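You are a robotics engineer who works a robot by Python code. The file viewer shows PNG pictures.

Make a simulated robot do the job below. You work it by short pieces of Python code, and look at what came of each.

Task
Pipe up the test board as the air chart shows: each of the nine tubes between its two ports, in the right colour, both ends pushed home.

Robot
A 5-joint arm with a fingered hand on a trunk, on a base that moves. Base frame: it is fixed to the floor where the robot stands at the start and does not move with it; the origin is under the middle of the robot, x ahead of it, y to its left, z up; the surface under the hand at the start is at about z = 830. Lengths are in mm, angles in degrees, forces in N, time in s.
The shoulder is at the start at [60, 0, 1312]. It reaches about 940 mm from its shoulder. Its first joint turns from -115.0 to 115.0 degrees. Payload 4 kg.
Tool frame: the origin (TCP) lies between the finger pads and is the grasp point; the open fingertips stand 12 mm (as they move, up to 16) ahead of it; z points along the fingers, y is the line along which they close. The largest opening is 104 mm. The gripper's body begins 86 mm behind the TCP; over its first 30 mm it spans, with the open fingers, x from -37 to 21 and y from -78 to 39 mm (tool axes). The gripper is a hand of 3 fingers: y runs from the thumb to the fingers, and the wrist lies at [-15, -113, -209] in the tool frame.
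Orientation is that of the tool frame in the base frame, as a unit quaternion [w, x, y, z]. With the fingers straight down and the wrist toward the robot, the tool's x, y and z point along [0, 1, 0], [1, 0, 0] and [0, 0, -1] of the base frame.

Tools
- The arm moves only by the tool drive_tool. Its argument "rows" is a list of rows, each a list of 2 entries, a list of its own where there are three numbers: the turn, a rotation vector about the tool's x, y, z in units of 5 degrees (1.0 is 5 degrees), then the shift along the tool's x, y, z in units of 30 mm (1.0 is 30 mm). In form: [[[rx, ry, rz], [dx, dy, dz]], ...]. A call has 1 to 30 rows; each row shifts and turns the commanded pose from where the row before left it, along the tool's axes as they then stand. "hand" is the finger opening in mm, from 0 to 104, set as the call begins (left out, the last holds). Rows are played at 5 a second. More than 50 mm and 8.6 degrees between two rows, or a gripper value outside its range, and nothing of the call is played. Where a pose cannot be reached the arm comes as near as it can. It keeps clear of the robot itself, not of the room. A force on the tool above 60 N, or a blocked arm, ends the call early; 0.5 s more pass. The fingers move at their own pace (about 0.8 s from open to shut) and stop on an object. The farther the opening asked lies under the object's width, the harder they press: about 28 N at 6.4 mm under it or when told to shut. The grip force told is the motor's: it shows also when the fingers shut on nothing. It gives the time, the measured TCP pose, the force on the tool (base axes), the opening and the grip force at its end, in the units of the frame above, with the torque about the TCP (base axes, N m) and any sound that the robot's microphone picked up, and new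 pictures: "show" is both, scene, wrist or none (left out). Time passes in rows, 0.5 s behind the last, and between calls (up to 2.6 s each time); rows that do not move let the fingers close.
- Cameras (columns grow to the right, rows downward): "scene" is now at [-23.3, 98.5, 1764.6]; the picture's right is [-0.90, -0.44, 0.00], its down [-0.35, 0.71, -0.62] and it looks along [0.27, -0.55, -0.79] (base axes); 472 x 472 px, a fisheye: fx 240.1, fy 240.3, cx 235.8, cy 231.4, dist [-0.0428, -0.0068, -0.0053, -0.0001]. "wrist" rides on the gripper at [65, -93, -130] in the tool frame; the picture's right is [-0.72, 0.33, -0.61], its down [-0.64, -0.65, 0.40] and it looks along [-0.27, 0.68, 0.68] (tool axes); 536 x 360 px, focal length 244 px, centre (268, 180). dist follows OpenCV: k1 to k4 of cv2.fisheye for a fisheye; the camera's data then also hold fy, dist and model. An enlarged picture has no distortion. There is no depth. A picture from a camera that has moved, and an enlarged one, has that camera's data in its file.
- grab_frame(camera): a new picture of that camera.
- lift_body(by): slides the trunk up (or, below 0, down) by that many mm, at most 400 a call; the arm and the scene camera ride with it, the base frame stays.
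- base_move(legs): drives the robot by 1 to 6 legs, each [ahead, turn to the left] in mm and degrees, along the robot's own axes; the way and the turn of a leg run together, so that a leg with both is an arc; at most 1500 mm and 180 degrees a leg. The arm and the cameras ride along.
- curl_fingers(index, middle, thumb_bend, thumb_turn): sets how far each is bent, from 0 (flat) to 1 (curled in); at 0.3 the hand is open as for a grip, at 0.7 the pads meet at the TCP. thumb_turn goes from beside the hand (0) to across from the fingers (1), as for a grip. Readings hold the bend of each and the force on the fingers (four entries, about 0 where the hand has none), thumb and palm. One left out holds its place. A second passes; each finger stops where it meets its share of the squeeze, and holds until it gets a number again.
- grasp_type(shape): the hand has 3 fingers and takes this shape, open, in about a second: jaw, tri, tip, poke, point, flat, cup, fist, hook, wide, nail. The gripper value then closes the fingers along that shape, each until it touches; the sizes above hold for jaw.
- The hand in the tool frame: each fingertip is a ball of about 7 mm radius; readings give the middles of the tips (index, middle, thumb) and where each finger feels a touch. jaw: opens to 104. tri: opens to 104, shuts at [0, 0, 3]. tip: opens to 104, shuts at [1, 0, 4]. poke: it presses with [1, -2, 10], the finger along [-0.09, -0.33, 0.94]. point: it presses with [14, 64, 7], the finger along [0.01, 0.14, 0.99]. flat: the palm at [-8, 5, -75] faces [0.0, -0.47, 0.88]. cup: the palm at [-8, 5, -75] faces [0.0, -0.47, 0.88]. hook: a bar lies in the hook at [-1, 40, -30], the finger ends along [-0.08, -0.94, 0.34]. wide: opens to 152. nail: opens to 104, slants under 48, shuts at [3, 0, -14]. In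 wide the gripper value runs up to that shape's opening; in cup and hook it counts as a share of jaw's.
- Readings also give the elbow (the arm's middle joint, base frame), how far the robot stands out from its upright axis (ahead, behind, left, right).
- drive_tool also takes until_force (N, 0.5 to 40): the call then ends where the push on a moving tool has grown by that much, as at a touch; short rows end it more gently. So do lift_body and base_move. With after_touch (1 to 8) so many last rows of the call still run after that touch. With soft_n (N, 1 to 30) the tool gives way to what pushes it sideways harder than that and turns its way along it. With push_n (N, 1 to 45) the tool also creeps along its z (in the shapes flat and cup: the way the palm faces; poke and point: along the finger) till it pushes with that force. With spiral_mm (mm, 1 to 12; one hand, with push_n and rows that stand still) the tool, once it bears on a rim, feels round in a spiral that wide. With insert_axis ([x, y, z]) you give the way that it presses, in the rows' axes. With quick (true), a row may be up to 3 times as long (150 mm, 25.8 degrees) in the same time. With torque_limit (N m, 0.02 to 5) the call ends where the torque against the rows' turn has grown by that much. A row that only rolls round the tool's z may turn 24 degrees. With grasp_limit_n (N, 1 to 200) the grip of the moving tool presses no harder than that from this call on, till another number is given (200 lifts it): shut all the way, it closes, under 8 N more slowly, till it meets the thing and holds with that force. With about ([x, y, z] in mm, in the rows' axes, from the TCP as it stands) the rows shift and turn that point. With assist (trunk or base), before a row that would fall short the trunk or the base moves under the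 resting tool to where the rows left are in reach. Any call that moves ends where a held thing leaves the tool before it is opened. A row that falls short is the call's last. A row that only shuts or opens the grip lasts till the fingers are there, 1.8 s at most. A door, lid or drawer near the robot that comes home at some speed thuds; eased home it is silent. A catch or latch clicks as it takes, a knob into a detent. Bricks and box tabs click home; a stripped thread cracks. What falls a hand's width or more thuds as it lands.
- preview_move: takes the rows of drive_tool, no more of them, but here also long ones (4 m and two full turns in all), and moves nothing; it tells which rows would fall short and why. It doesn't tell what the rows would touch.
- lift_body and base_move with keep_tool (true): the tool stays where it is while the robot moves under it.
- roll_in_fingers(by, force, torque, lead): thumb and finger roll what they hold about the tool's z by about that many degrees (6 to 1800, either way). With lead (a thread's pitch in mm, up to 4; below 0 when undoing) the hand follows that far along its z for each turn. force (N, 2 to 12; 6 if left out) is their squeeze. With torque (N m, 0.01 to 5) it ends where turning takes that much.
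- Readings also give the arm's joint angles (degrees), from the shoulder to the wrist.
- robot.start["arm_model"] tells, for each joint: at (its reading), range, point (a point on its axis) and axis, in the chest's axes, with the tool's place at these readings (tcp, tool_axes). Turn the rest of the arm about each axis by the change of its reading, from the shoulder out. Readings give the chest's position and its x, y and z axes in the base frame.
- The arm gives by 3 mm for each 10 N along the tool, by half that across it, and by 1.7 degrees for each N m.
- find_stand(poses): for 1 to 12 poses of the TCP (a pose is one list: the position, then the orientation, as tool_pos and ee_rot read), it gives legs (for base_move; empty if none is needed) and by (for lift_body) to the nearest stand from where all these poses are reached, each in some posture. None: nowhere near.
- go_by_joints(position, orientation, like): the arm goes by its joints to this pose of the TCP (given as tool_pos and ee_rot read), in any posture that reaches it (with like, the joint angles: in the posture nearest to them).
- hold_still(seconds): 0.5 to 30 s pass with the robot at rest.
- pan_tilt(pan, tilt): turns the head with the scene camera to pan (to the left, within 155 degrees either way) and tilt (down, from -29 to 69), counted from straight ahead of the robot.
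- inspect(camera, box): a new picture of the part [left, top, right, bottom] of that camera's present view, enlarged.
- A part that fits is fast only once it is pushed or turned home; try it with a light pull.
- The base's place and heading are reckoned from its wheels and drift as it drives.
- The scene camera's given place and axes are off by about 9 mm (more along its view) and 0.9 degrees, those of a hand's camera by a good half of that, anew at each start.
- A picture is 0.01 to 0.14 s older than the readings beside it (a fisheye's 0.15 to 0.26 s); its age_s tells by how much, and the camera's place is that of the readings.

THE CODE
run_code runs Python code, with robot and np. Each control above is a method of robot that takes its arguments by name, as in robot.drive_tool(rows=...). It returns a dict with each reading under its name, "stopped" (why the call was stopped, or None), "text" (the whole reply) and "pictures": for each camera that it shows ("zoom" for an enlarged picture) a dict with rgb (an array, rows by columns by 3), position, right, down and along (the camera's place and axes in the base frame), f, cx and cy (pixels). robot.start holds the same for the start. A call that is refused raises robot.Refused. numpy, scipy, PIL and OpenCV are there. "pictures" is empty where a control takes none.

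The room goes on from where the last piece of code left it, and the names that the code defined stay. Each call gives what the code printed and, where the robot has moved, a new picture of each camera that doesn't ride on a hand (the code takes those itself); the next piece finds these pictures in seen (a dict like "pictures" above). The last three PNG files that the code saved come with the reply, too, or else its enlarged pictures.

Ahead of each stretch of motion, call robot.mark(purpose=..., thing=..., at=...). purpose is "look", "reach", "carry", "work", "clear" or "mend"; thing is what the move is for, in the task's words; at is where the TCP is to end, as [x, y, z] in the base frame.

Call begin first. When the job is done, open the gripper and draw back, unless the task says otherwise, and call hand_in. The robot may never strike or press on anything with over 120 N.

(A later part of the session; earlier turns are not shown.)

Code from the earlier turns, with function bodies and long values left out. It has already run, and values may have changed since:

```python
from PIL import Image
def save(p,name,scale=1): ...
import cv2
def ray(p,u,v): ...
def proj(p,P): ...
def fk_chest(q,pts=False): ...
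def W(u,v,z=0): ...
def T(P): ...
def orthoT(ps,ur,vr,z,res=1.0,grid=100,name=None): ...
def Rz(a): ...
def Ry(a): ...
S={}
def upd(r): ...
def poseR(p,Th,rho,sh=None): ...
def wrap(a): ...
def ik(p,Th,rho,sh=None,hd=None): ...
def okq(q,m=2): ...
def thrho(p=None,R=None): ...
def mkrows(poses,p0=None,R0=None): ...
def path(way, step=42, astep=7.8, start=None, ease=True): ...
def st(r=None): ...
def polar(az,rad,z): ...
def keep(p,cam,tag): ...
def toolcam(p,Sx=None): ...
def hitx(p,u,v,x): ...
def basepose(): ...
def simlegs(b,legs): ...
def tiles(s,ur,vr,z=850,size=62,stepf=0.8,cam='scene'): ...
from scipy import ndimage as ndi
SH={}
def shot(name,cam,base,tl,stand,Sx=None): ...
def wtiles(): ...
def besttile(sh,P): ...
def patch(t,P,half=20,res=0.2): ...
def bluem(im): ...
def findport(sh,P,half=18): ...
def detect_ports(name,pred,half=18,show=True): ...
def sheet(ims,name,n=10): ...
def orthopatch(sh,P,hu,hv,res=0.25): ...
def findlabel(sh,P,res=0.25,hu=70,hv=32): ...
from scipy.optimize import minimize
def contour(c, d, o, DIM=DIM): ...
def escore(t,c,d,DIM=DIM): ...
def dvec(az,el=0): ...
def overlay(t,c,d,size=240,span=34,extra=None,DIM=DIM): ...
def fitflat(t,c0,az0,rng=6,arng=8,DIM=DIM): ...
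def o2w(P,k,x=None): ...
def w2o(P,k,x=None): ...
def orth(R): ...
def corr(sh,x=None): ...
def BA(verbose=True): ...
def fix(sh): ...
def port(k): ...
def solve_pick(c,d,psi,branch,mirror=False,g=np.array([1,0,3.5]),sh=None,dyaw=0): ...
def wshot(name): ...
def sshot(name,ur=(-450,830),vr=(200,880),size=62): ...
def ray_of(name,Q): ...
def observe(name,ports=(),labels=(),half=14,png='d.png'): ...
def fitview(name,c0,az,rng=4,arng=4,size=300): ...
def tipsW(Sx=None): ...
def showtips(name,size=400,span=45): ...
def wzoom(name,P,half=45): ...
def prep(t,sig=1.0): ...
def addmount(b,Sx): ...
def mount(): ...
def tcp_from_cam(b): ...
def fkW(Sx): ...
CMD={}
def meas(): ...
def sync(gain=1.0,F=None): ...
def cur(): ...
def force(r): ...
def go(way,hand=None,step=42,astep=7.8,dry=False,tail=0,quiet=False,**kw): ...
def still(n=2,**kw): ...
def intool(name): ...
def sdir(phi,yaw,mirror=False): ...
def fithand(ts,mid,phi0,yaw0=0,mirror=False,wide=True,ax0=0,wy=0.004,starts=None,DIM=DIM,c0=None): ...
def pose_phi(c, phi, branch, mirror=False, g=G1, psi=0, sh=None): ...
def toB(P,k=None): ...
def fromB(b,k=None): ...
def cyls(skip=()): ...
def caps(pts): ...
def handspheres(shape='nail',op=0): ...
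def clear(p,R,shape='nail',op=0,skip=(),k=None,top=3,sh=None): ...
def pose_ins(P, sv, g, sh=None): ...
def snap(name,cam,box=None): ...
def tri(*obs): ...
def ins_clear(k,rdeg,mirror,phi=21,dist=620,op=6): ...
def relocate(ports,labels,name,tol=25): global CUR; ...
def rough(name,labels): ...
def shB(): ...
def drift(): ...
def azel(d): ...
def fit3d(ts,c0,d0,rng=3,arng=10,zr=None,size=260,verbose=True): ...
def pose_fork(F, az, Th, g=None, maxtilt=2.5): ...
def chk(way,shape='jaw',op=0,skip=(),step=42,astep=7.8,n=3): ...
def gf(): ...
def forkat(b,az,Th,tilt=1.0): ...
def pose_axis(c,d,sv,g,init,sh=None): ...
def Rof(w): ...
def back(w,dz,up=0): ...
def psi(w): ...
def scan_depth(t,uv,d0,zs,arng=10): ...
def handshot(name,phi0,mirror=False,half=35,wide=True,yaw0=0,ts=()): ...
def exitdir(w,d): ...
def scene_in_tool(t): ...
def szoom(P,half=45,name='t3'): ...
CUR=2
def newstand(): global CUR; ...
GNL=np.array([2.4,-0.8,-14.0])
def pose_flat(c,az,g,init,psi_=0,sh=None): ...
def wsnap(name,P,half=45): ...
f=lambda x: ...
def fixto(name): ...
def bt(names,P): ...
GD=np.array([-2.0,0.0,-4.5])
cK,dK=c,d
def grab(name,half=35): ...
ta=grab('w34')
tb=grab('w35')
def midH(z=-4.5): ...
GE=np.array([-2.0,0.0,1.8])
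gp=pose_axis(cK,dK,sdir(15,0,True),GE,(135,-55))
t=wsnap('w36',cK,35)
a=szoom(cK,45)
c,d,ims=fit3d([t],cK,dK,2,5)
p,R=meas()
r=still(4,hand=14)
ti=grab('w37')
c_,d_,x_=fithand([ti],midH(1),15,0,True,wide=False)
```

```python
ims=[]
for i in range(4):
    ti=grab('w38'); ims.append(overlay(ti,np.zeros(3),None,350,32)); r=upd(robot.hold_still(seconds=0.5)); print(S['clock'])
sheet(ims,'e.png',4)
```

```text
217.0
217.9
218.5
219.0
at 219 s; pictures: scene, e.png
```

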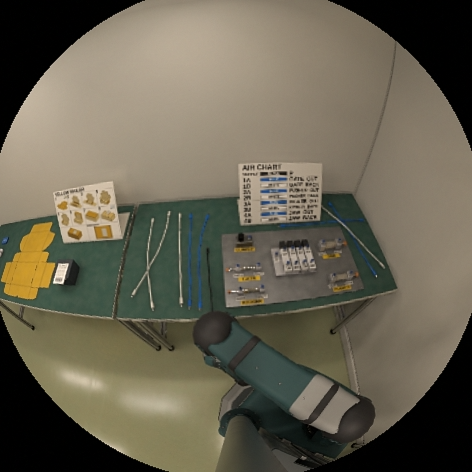

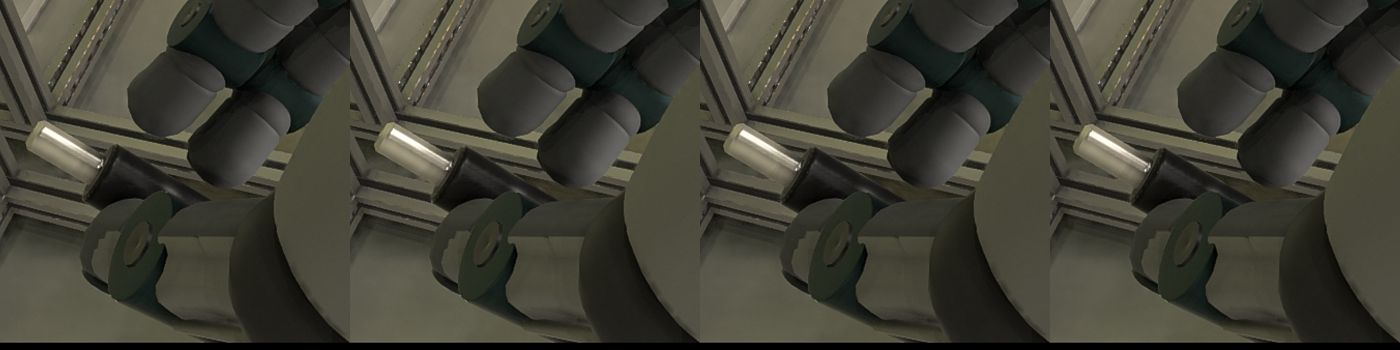

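```python
def thumbmask(t,ft):
    # where the thumb hides things, in a wrist tile given in the tool frame
    e=-ft[2,1]-9; H,Wd=t['rgb'].shape[:2]; m=np.zeros((H,Wd),'uint8')
    for s_ in caps([((ft[2,0],ft[2,1]-1.5,ft[2,2]-1),8.6),((0.5,-21-e*.95,-21),10.5),((0,-30-e*.6,-50),12),((0,-27-e*.3,-62),18),((0,-22,-85),22)]):
        uv=proj(t,s_[:3]); cv2.circle(m,(int(uv[0]),int(uv[1])),int(s_[3]*t['f']/((s_[:3]-t['position'])@t['along'])),1,-1)
    return m
def escore(t,c,d,DIM=DIM):
    P,N=contour(c,d,t['position'],DIM); uv=proj(t,P)-0.5; n2=proj(t,P+N*0.3)-0.5-uv; n2/=np.linalg.norm(n2,axis=1)[:,None]+1e-9
    mx=uv[:,0].astype('float32')[None]; my=uv[:,1].astype('float32')[None]
    g=cv2.remap(t['gx'],mx,my,cv2.INTER_LINEAR)[0]*n2[:,:1]+cv2.remap(t['gy'],mx,my,cv2.INTER_LINEAR)[0]*n2[:,1:]
    sc=np.sqrt(np.linalg.norm(g,axis=1)*t['sig']+0.02)
    if 'occ' in t:
        o=cv2.remap(t['occ'],mx,my,cv2.INTER_LINEAR)[0]; sc=sc*(1-o)+0.45*o
    return sc.mean()
def grab(name,half=35):
    w=robot.grab_frame(camera='wrist')['pictures']['wrist']; shot(name,'wrist',w,[],CUR); wzoom(name,S['p'],half); t=intool(name)
    t['occ']=ndi.gaussian_filter(thumbmask(t,S['fingertips']).astype('float32'),2); return t
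def showocc(t):
    q=dict(t); im=np.asarray(t['rgb']).copy(); e=(t['occ']>0.4)&(t['occ']<0.6); im[e]=(0,255,255); q['rgb']=np.clip(im*1.4,0,255).astype('uint8'); return q
ti=grab('w38'); c_,d_,x_=fithand([ti],midH(6),15,0,True,wide=False,wy=0.0005)
sheet([overlay(showocc(ti),c_,d_,700,32,extra=[(q,7) for q in S['fingertips']])],'e.png',1)
```

```text
ax -0.9 y 0.4 n -0.2 phi 13.6 yaw 2.6 score 0.54 c [-2.8 -0.2  5.6] tip [22.5  1.  11.6]
at 219 s; pictures: e.png
```

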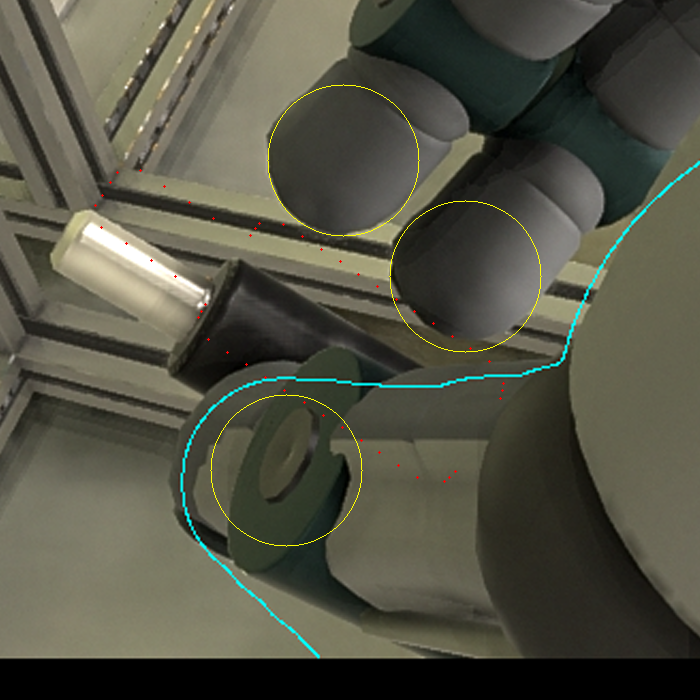

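```python
def ov2px(t,c,q,size,span):
    uv=proj(t,c); k=t['f']/np.linalg.norm(c-t['position']); sc=size/(2*span*k); return uv+(np.array(q,float)-size/2)/sc
def onplane(t,uv,P,n):
    d=ray(t,*uv); o=t['position']; return o+d*((P-o)@n)/(d@n)
ey=np.array([0,1.,0])
for y in (-4,-1,2):
    A=onplane(ti,ov2px(ti,c_,(68,238),700,32),ey*y,ey); Bq=onplane(ti,ov2px(ti,c_,(203,317),700,32),ey*y,ey); d0=(A-Bq)/np.linalg.norm(A-Bq)
    c1,d1,im=fit3d([ti],Bq-d0*12.7,d0,0.7,3,verbose=False); print(y,A.round(1),Bq.round(1),np.linalg.norm(A-Bq).round(1),'->',c1.round(1),d1.round(2),round(escore(ti,c1,d1),3))
    if y==-1: sheet([overlay(showocc(ti),c1,d1,600,32)],'e.png',1)
```

```text
-4 [22.6 -4.  13.8] [ 9.4 -4.  10.3] 13.7 -> [-2.9 -1.1 12.2] [0.85 0.16 0.5 ] 0.597
-1 [21.1 -1.  18.7] [ 7.4 -1.  15.1] 14.2 -> [-4.7  0.3 14. ] [0.92 0.08 0.38] 0.582
2 [19.7  2.  23.7] [ 5.5  2.  19.9] 14.7 -> [-6.1  2.7 17.6] [0.92 0.07 0.37] 0.582
at 219 s; pictures: e.png
```

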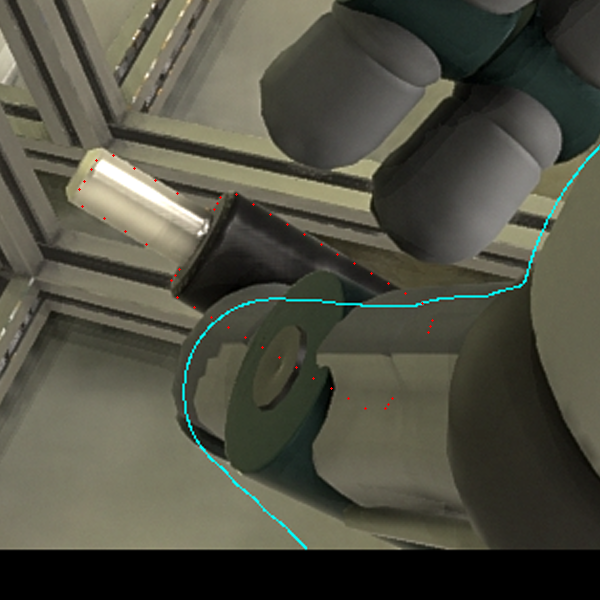

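```python
def nudge(dt,**kw):
    p1,th,rh=cur(); return go([(p1+CMD['R']@np.array(dt,float),th,rh)],**kw)
def fit_t(t,c0,d0,rng=3,wy=0.004,y0=None,zs=6):
    y0=midH()[1] if y0 is None else y0
    e1=np.cross(d0,[0,1,0]); e1/=np.linalg.norm(e1); e2=np.cross(d0,e1)
    def cd(x): d=d0+np.radians(x[3])*e1+np.radians(x[4])*e2; return np.array([c0[0]+x[0],y0+x[1],c0[2]+x[2]]),d/np.linalg.norm(d)
    def f(x): c,d=cd(x); return -escore(t,c,d)+wy*(x[1]/0.7)**2+0.002*(np.degrees(d[1])/5)**2
    k=t['f']/np.linalg.norm(c0-t['position']); prep(t,round(0.7*k,1))
    G=[(a,0,b,p_,0) for a in np.arange(-rng,rng+.1,1.5) for b in np.arange(-zs,zs+.1,1.0) for p_ in np.arange(-15,15.1,5)]
    G=sorted(G,key=f)[:5]; prep(t,round(0.3*k,1))
    r=min([minimize(f,x,method='Nelder-Mead',options=dict(initial_simplex=np.array(x)+np.r_[np.zeros((1,5)),np.diag([1,.5,.7,3,3])],xatol=.03,fatol=1e-4,maxfev=500)) for x in G],key=lambda r:r.fun)
    c,d=cd(r.x); print('c',c.round(1),'phi %.1f yaw %.1f'%(np.degrees(np.arctan2(d[2],abs(d[0]))),np.degrees(np.arcsin(d[1]))),'tip',(c+d*26).round(1),'score %.2f'%-r.fun); return c,d
r=nudge([-0.5,-2,6.5],step=3,tail=3)
ti=grab('w39'); c_,d_=fit_t(ti,np.array([-2,0,3.]),sdir(15,0,True))
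sheet([overlay(showocc(ti),c_,d_,600,32,extra=[(q,7) for q in S['fingertips']])],'e.png',1)
```

```text
t 220.6 uvz [-55.7 105.2 720.1] Th 127.9 rho -56.7 off 0.05 F [-0.9 -0.5  0.2] gap 13.9 grip 0.1 sh [ 212. -212. 1256.] hd 45.9 q [-87.1  87.3 113.6 -73.  -56.8] None
  err [-0.4 -0.7  0. ] 0.10 deg ff [0.1 0.  0.  0.  0.1 0.1] 
c [-3.7 -0.4  3.7] phi 21.0 yaw 3.4 tip [20.5  1.2 13. ] score 0.62
at 221 s; pictures: scene, e.png
```

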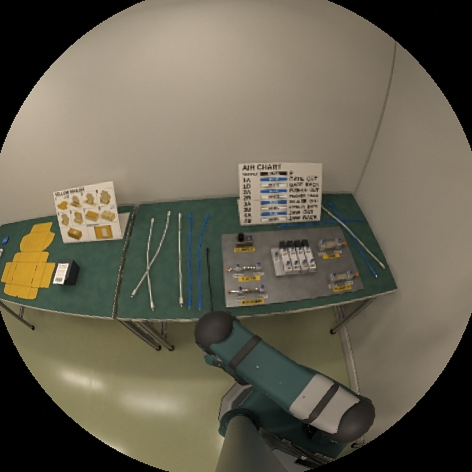

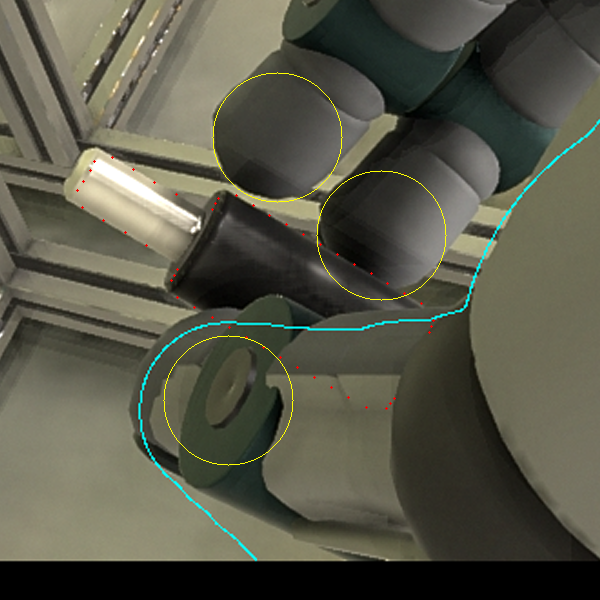

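```python
r=nudge([-1.2,0,1.0],step=3,quiet=True)
r=still(3,hand=0,grasp_limit_n=8)
ta=grab('w40')
r=upd(robot.hold_still(seconds=4)); print(S['clock'],S['fingertips'].tolist(),S['finger forces'],r.get('touch'))
tb=grab('w41'); ims=[]
for t in (ta,tb):
    c_,d_=fit_t(t,np.array([-2,0,3.]),sdir(15,0,True)); ims.append(overlay(showocc(t),c_,d_,500,32))
sheet(ims,'e.png',2)
```

```text
t 222.7 uvz [-55.  106.9 719.3] Th 127.9 rho -56.7 off -0.32 F [ 1.  -0.2  0.5] gap 8.4 grip 8.2 sh [ 212. -212. 1256.] hd 45.9 q [-86.9  87.3 113.4 -72.8 -56.8] None
  meanF [-0.   0.2  0.1] ff [4.8 2.8 0.1 0.1 7.7 0.1] tips [[6.7, 12.5, 2.8], [-11.1, 10.5, 3.9], [0.2, -10.1, 3.2]] [[5.3, 7.4, 4.2], [-9.5, 5.9, 2.3], [0.1, -5.3, 1.8]]
226.7 [[6.0, 10.8, 3.7], [-11.1, 10.5, 3.9], [0.6, -11.0, 2.2]] [4.7 2.9 0.  0.  7.5 0. ] [[6.1, 6.4, 3.5], [-11.1, 6.4, 1.4], [-0.3, -4.8, 2.2]]
c [-2.1 -0.1 -1.3] phi 11.8 yaw -0.7 tip [23.3 -0.5  4.1] score 0.58
c [-0.8  0.  -0.3] phi 19.2 yaw 2.2 tip [23.7  1.   8.2] score 0.59
at 227 s; pictures: scene, e.png
```

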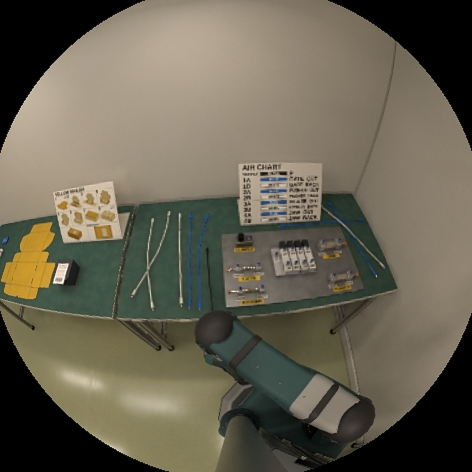

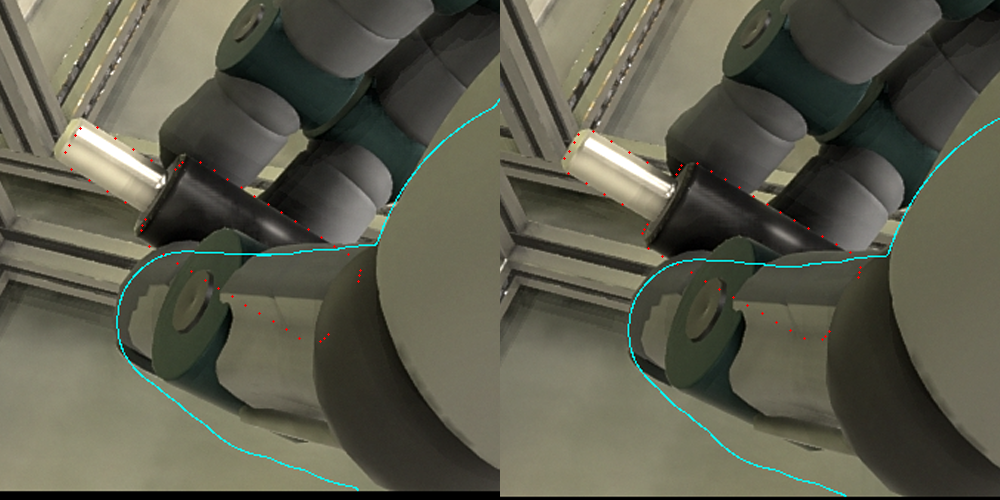

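```python
def ovr(t,size=640,span=32):
    # the same fixed view of the pinch, whatever the zoom box was
    o=t['position']; z=-o/np.linalg.norm(o); x=np.cross(t['down'],z); x/=np.linalg.norm(x); y=np.cross(z,x); g=(np.arange(size)+.5-size/2)*2*span/size
    X=g[None,:,None]*x+g[:,None,None]*y; uv=(proj(t,X)-0.5).astype('float32'); return cv2.remap(np.asarray(t['rgb']).astype('uint8'),uv[...,0],uv[...,1],cv2.INTER_CUBIC)
A_,B_=ovr(ta),ovr(tb)
fl=cv2.calcOpticalFlowFarneback(cv2.cvtColor(A_,cv2.COLOR_RGB2GRAY),cv2.cvtColor(B_,cv2.COLOR_RGB2GRAY),None,0.5,3,25,5,7,1.5,0)
for n,(x,y) in dict(tip=(125,185),face=(235,265),rear=(380,300),index=(270,160),thumb=(230,400)).items(): print(n,(fl[y-10:y+10,x-10:x+10].mean((0,1))/10).round(2))
Image.fromarray(np.hstack([A_,np.clip(128+3*(B_.astype(int)-A_),0,255).astype('uint8')])).save('e.png')
```

```text
tip [-0.4   0.78]
face [-0.18  0.42]
rear [-0.14  0.09]
index [-0.04 -0.04]
thumb [0.06 0.07]
at 227 s; pictures: e.png
```

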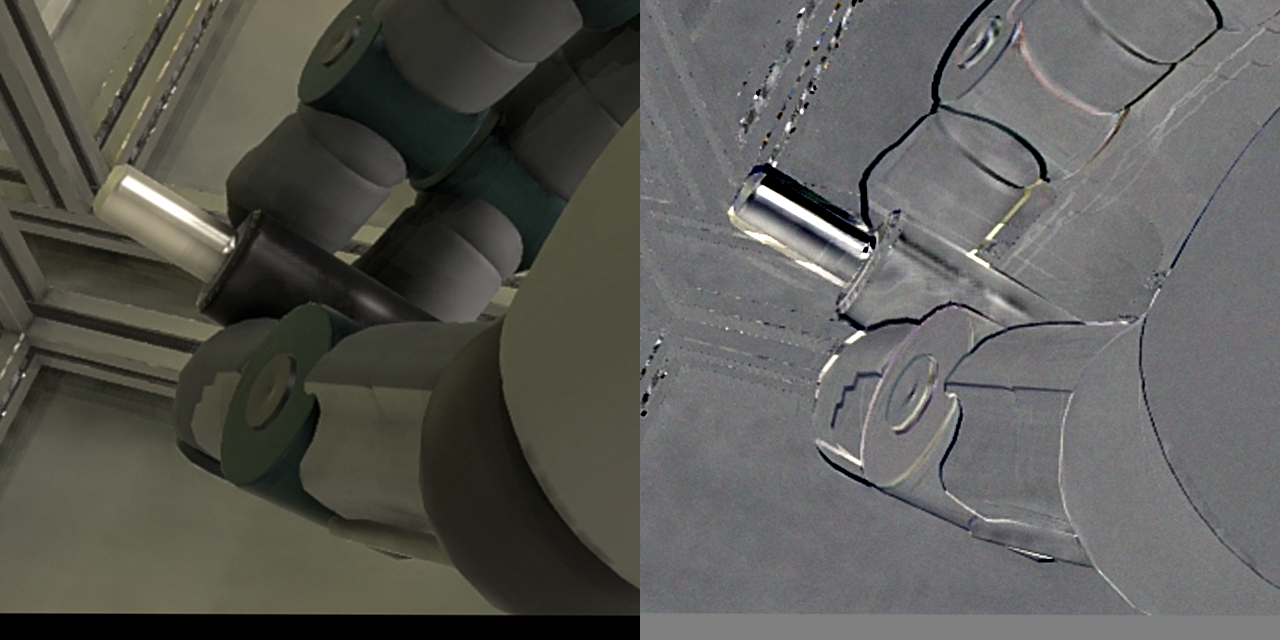

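```python
cH,dH=np.array([-1.8,-0.2,1.0]),sdir(22,0,True)
ip=pose_ins(port('P')+W(0,0,12.7),dH,cH); pre=(ip[0]+W(0,0,27),ip[1],ip[2])
way=[(fromB([-65,85,900]),150,-50),(fromB([0,100,1130]),170,-28),(fromB([115,135,1235]),172,3),(fromB([235,160,1195]),165,18),(fromB([275,190,1075]),148,12),(fromB([245,320,1010]),120,-42),(pre[0]+W(0,-25,30),pre[1]+2,pre[2]+4),pre]
chk(way,op=-6,skip=['P'])
robot.mark(purpose='carry',thing='black tube',at=[float(a) for a in ip[0]])
r=go(way,step=42,astep=7.5,grasp_limit_n=6); print(S['fingertips'].tolist())
ti=grab('w42',45); tw=fix(SH['w42'])['tiles'][-1]
a=snap('t2','scene',[220,200,350,330]); save(a,'a.png',2)
c_,d_=fit_t(ti,np.array([-2,0,1.]),sdir(22,0,True))
sheet([overlay(showocc(ti),c_,d_,600,42),overlay(tw,port('P'),None,600,42,extra=[(port('P'),4)])],'e.png',2); save(SH['w42']['base'],'w.png',2)
```

```text
40 rows; least [(17.3, 'thumb-1A', 39), (33.8, 'thumb-1A', 38), (52.7, 'thumb-1B', 37)] IK bad [] q end [-45.  69.  97. -58. -76.]
t 235.0 uvz [ 272.3  259.8 1032.6] Th 128.8 rho -19.4 off -0.17 F [-0.7 -0.2  1.2] gap 0.1 grip 4.6 sh [ 213. -214. 1256.] hd 45.9 q [-36.6  26.8 137.5 -35.3 -19.5] stopped in row 12: the held thing left the tool; the commanded pose is now the measured one
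  err [  36.2 -200.3  117.9] 64.38 deg ff [0.1 0.  0.  0.1 0.1 0. ] 
[[5.5, 6.5, 3.9], [-11.5, 3.3, 4.7], [-0.1, -6.9, 2.6]]
c [ 1.6 -0.6 -4.4] phi 10.2 yaw 3.8 tip [27.1  1.1  0.2] score 0.54
at 236 s; pictures: scene, a.png, e.png, w.png
```

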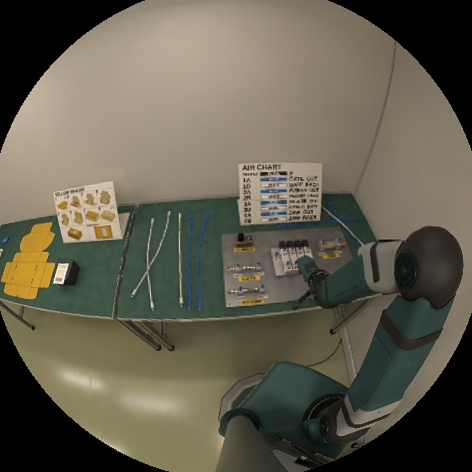

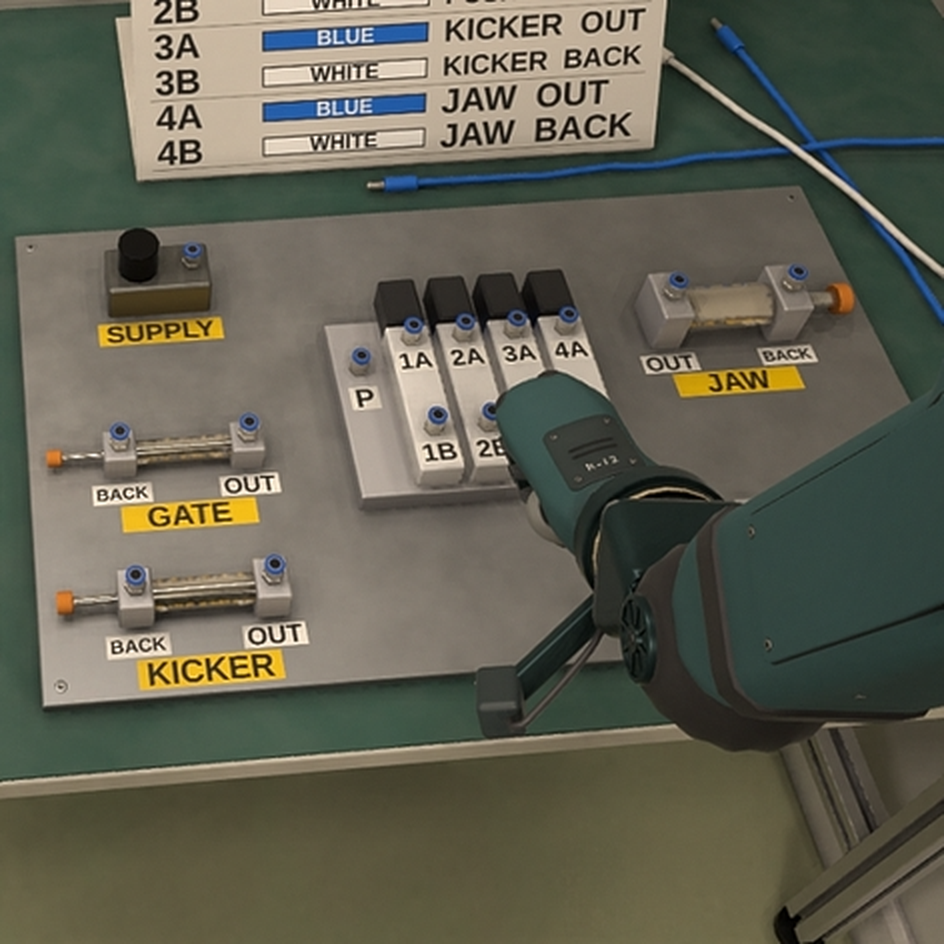

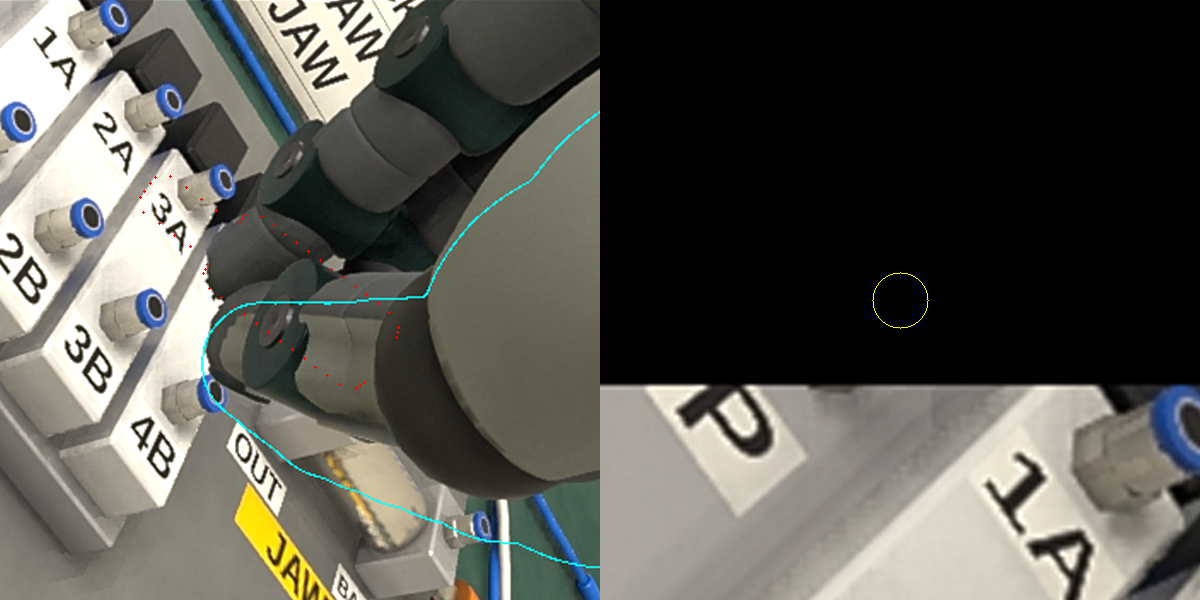

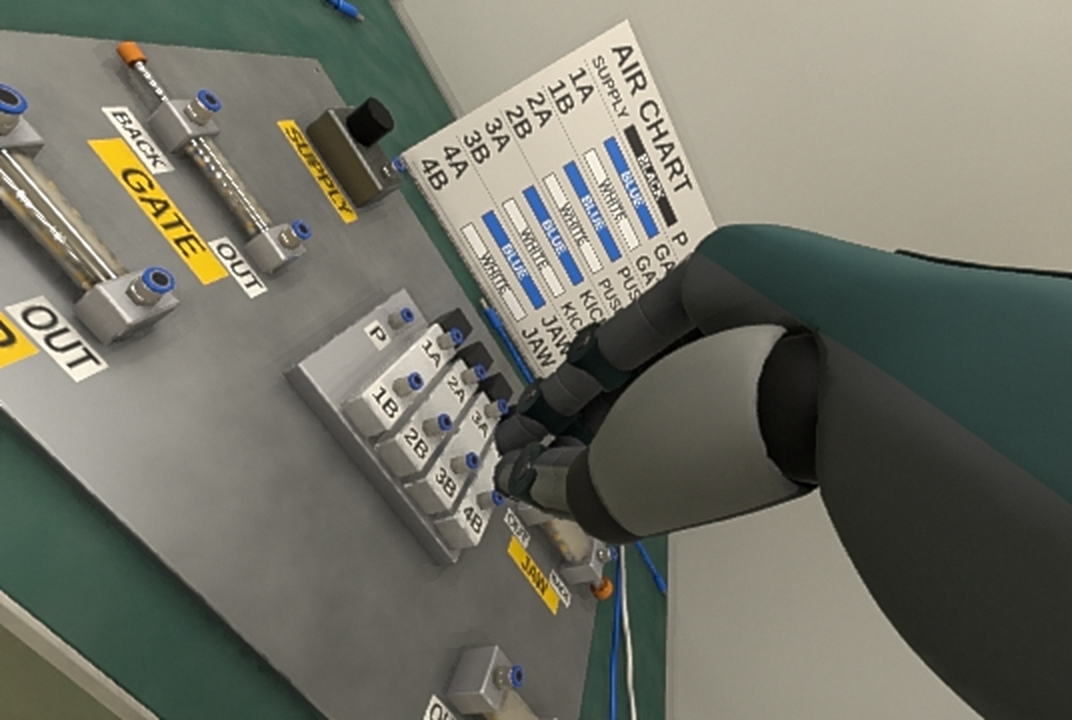

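```python
s=robot.grab_frame(camera='scene')['pictures']['scene']; shot('s10','scene',s,tiles(s,(100,850),(-400,500),z=0),CUR); fs=fix(SH['s10'])
_=orthoT([fs['base']]+fs['tiles'],(0,900),(-400,500),4,1.0,grid=100,name='o.png'); print(basepose())
```

```text
[ 171.3029796  -251.81647916   45.9       ]
at 236 s; pictures: o.png
```

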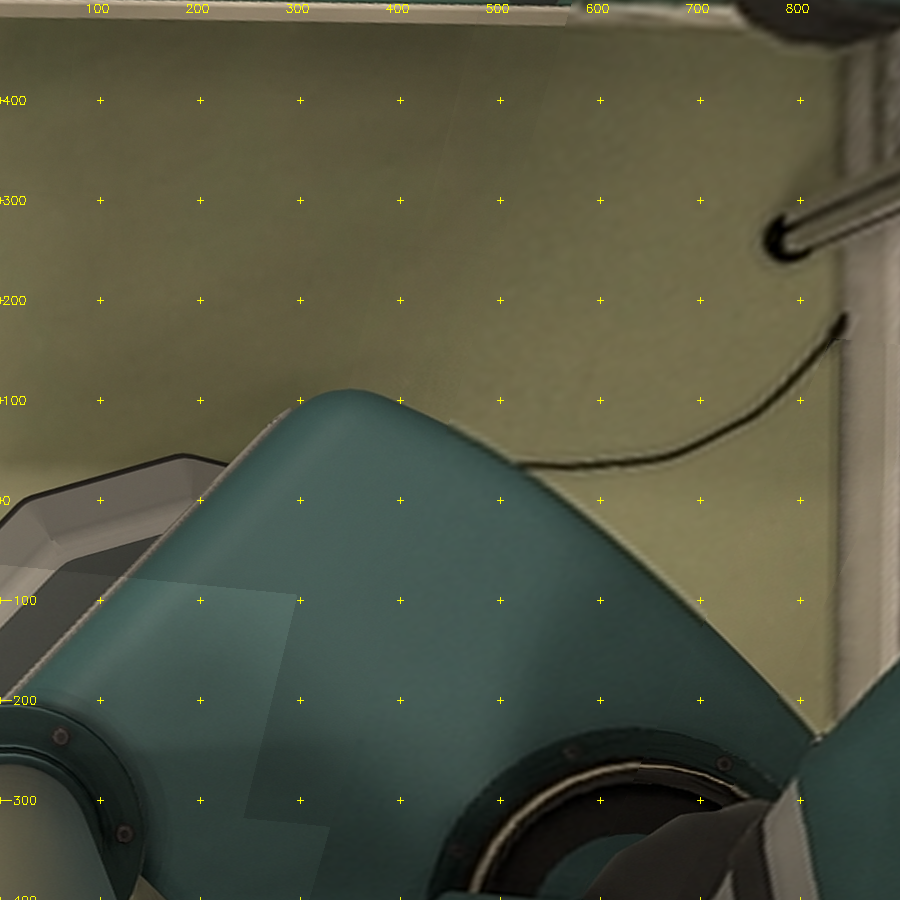

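```python
robot.mark(purpose='mend',thing='black tube',at=[float(a) for a in W(430,40,10)])
r=upd(robot.grasp_type(shape='nail'))
way=[(W(370,130,1000),150,30),(W(430,60,860),172,90),(W(440,40,720),185,125)]; chk(way,'nail',20); go(way,dry=True)
r=go(way,hand=24)
sh=wshot('w43'); fw=fix(sh); _=orthoT([fw['base']]+fw['tiles'],(200,900),(-250,350),4,0.8,grid=100,name='o.png')
```

```text
25 rows; least [(128.1, 'thumb-table', 21), (129.0, 'thumb-table', 22), (130.1, 'thumb-table', 23)] IK bad [] q end [  2.  74. 114.  -2. 125.]
25 rows; q end [  1.5  73.6 113.8  -2.5 125. ]
every row is in reach
t 242.6 uvz [439.9  40.3 719.8] Th 185.1 rho 125.2 off -0.04 F [ 0.   0.5 -0.5] gap 24.6 grip 0.1 sh [ 212. -212. 1254.] hd 45.9 q [  1.3  73.8 113.5  -2.1 125.3] None
  err [-0.3  0.7 -0.6] 0.19 deg ff [0.1 0.  0.  0.  0.  0. ]
at 243 s; pictures: scene, o.png
```

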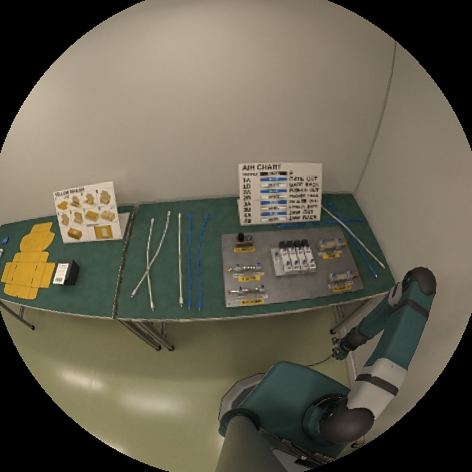

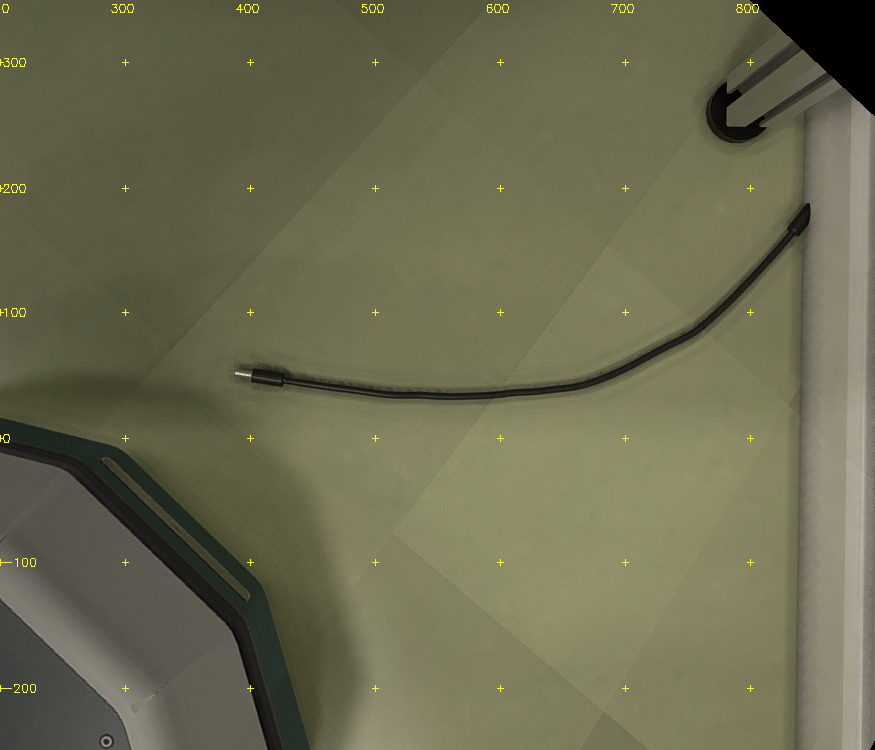

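```python
t,m=besttile(fw,W(414,49,6)); cF,azF,sc=fitflat(t,W(414,49,6),173,4.5,8); print(T(cF),azF)
r=upd(robot.lift_body(by=-400)); r=upd(robot.lift_body(by=-230)); st(r); sync()
gp=pose_flat(cF+W(0,0,2),azF-8,GNL,(222,148)); print(T(gp[0]),gp[1:],Rof(gp).T@dvec(azF),ik(*gp))
way=[(gp[0]+W(0,0,45),gp[1],gp[2])]; go(way,dry=True); r=go(way)
t=wsnap('w44',cF,50); c,az,sc=fitflat(t,cF,azF,6,4); print(T(c),az,sc); sheet([overlay(t,c,dvec(az),400,45)],'e.png',1)
```

```text
[413.74598208  48.35177665   6.        ] 169.90030043666835
t 251.7 uvz [440.2  40.9  90.8] Th 185.1 rho 125.4 off 0.05 F [-0.8 -0.4  0.1] gap 24.6 grip 0.0 sh [ 213. -213.  624.] hd 45.9 q [  1.2  73.7 113.5  -2.1 125.3] None
[407.93243903  49.41025594  -4.94147542] (np.float64(219.39471078962094), np.float64(156.57457740935496)) [-0.95822888  0.13917291  0.24985614] [ -7.48850689  98.24686418  68.77729859  52.37054801 156.57457741]
7 rows; q end [ -7.5  90.1  78.5  50.9 156.6]
every row is in reach
t 253.5 uvz [406.5  47.8  41.1] Th 219.6 rho 156.7 off -0.04 F [-0.7  0.4  0.9] gap 24.6 grip 0.1 sh [ 213. -213.  624.] hd 45.9 q [ -7.5  90.2  78.4  51.  156.7] None
  err [-1.1 -1.3  0.3] 0.24 deg ff [0.  0.  0.  0.1 0.1 0. ] 
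[413.98205316  47.33933638   6.        ] 170.94480699941707 0.551821547239588
at 253 s; pictures: scene, e.png
```

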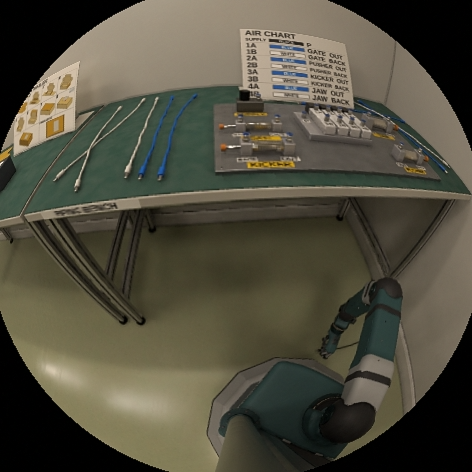

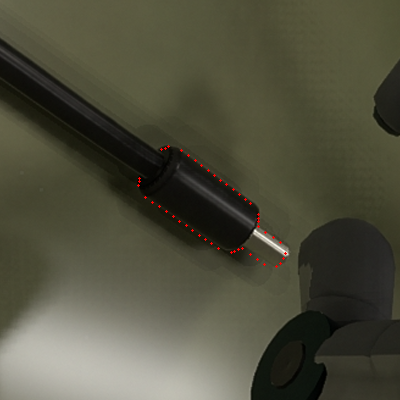

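```python
gp=pose_flat(W(414,47.6,8),171-6,GNL,(222,150))
wayL=[(W(440,10,200),195,120),(W(540,-50,400),165,20),(polar(18,490,570),110,-75)]
Z,_=path([(gp[0]+W(0,0,16),gp[1],gp[2])]+wayL,start=np.r_[gp[0],gp[1],gp[2]]); print(len(Z),[i for i,z in enumerate(Z) if not okq(ik(z[:3],z[3],z[4]),1)])
assert all(okq(ik(z[:3],z[3],z[4]),1) for z in Z)
r=go([(gp[0]+W(0,0,14),gp[1],gp[2]),(gp[0]+W(0,0,2),gp[1],gp[2])],hand=22,step=14)
down=[float(a) for a in CMD['R'].T@np.array([0,0,-1.])]
r=still(5,push_n=3,insert_axis=down); print(T(tipsW()).round(1))
r=still(4,hand=0,grasp_limit_n=7,push_n=3,insert_axis=down); print(T(tipsW()).round(1))
ok=S['finger forces'][0]>1.5 and S['finger forces'][4]>1.5 and S['finger_gap']>5
if ok:
    p1,th,rh=cur()
    r=go([(p1+W(0,0,16),th,rh)],step=8,quiet=True)
    r=go(wayL,step=35,astep=7.5); print(S['fingertips'].tolist())
    w=robot.grab_frame(camera='wrist')['pictures']['wrist']; save(w,'w.png',2)
```

```text
32 []
t 255.4 uvz [406.1  49.4  -3.7] Th 220.6 rho 151.9 off 0.02 F [-0.5 -0.6  0.1] gap 22.3 grip 0.2 sh [ 213. -213.  624.] hd 45.9 q [ -6.9  98.7  67.8  53.9 151.7] None
  err [-0.9  0.3 -1.4] 0.12 deg ff [0.1 0.  0.  0.  0.  0. ] 
t 256.6 uvz [405.8  47.6  -4. ] Th 220.6 rho 151.8 off -0.04 F [-1.1  0.4  3. ] gap 22.1 grip 0.1 sh [ 213. -213.  624.] hd 45.9 q [ -7.   99.   67.5  54.  151.8] None
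  meanF [ 0.1 -0.4  1.6] ff [2.7 0.  0.1 0.  0.  0. ] tips [[2.1, 18.6, -14.3], [-9.3, -4.1, -47.5], [2.0, -19.2, -15.0]] [[5.1, 13.7, -7.3], None, None]
[[407.2  28.    9. ]
 [412.4  50.1  44.1]
 [417.   64.5   9.6]]
t 258.5 uvz [405.8  48.   -3.6] Th 220.6 rho 152.0 off -0.06 F [-0.9 -0.7  3.3] gap 5.8 grip 7.4 sh [ 213. -213.  624.] hd 45.9 q [ -7.   98.9  67.6  54.  151.8] None
  meanF [-0.8 -0.7  3.3] ff [11.6  0.1  0.   0.   8.4  0.1] tips [[3.9, 7.8, -12.9], [-9.1, -4.3, -52.4], [3.2, -12.7, -15.1]] [[3.6, 5.1, -11.1], None, [2.8, -8.0, -14.6]]
[[411.2  38.6   7.5]
 [414.   50.4  49.1]
 [416.4  58.4   9.8]]
t 267.6 uvz [678.2 -62.1 569.3] Th 110.1 rho -74.7 off -0.36 F [-0.4  0.1  0.4] gap 5.8 grip 3.3 sh [ 213. -213.  624.] hd 45.9 q [ 24.6   4.8 145.1 -40.  -74.9] None
  err [-0.2 -1.1 -1. ] 0.30 deg ff [2.7 0.1 0.1 0.1 2.7 0.1] [[0.1, 2.0, -8.2], None, [-1.1, -10.5, -7.3]]
[[4.7, 7.0, -13.8], [-8.6, -3.3, -54.4], [2.8, -14.5, -15.0]]
at 268 s; pictures: scene, w.png
```

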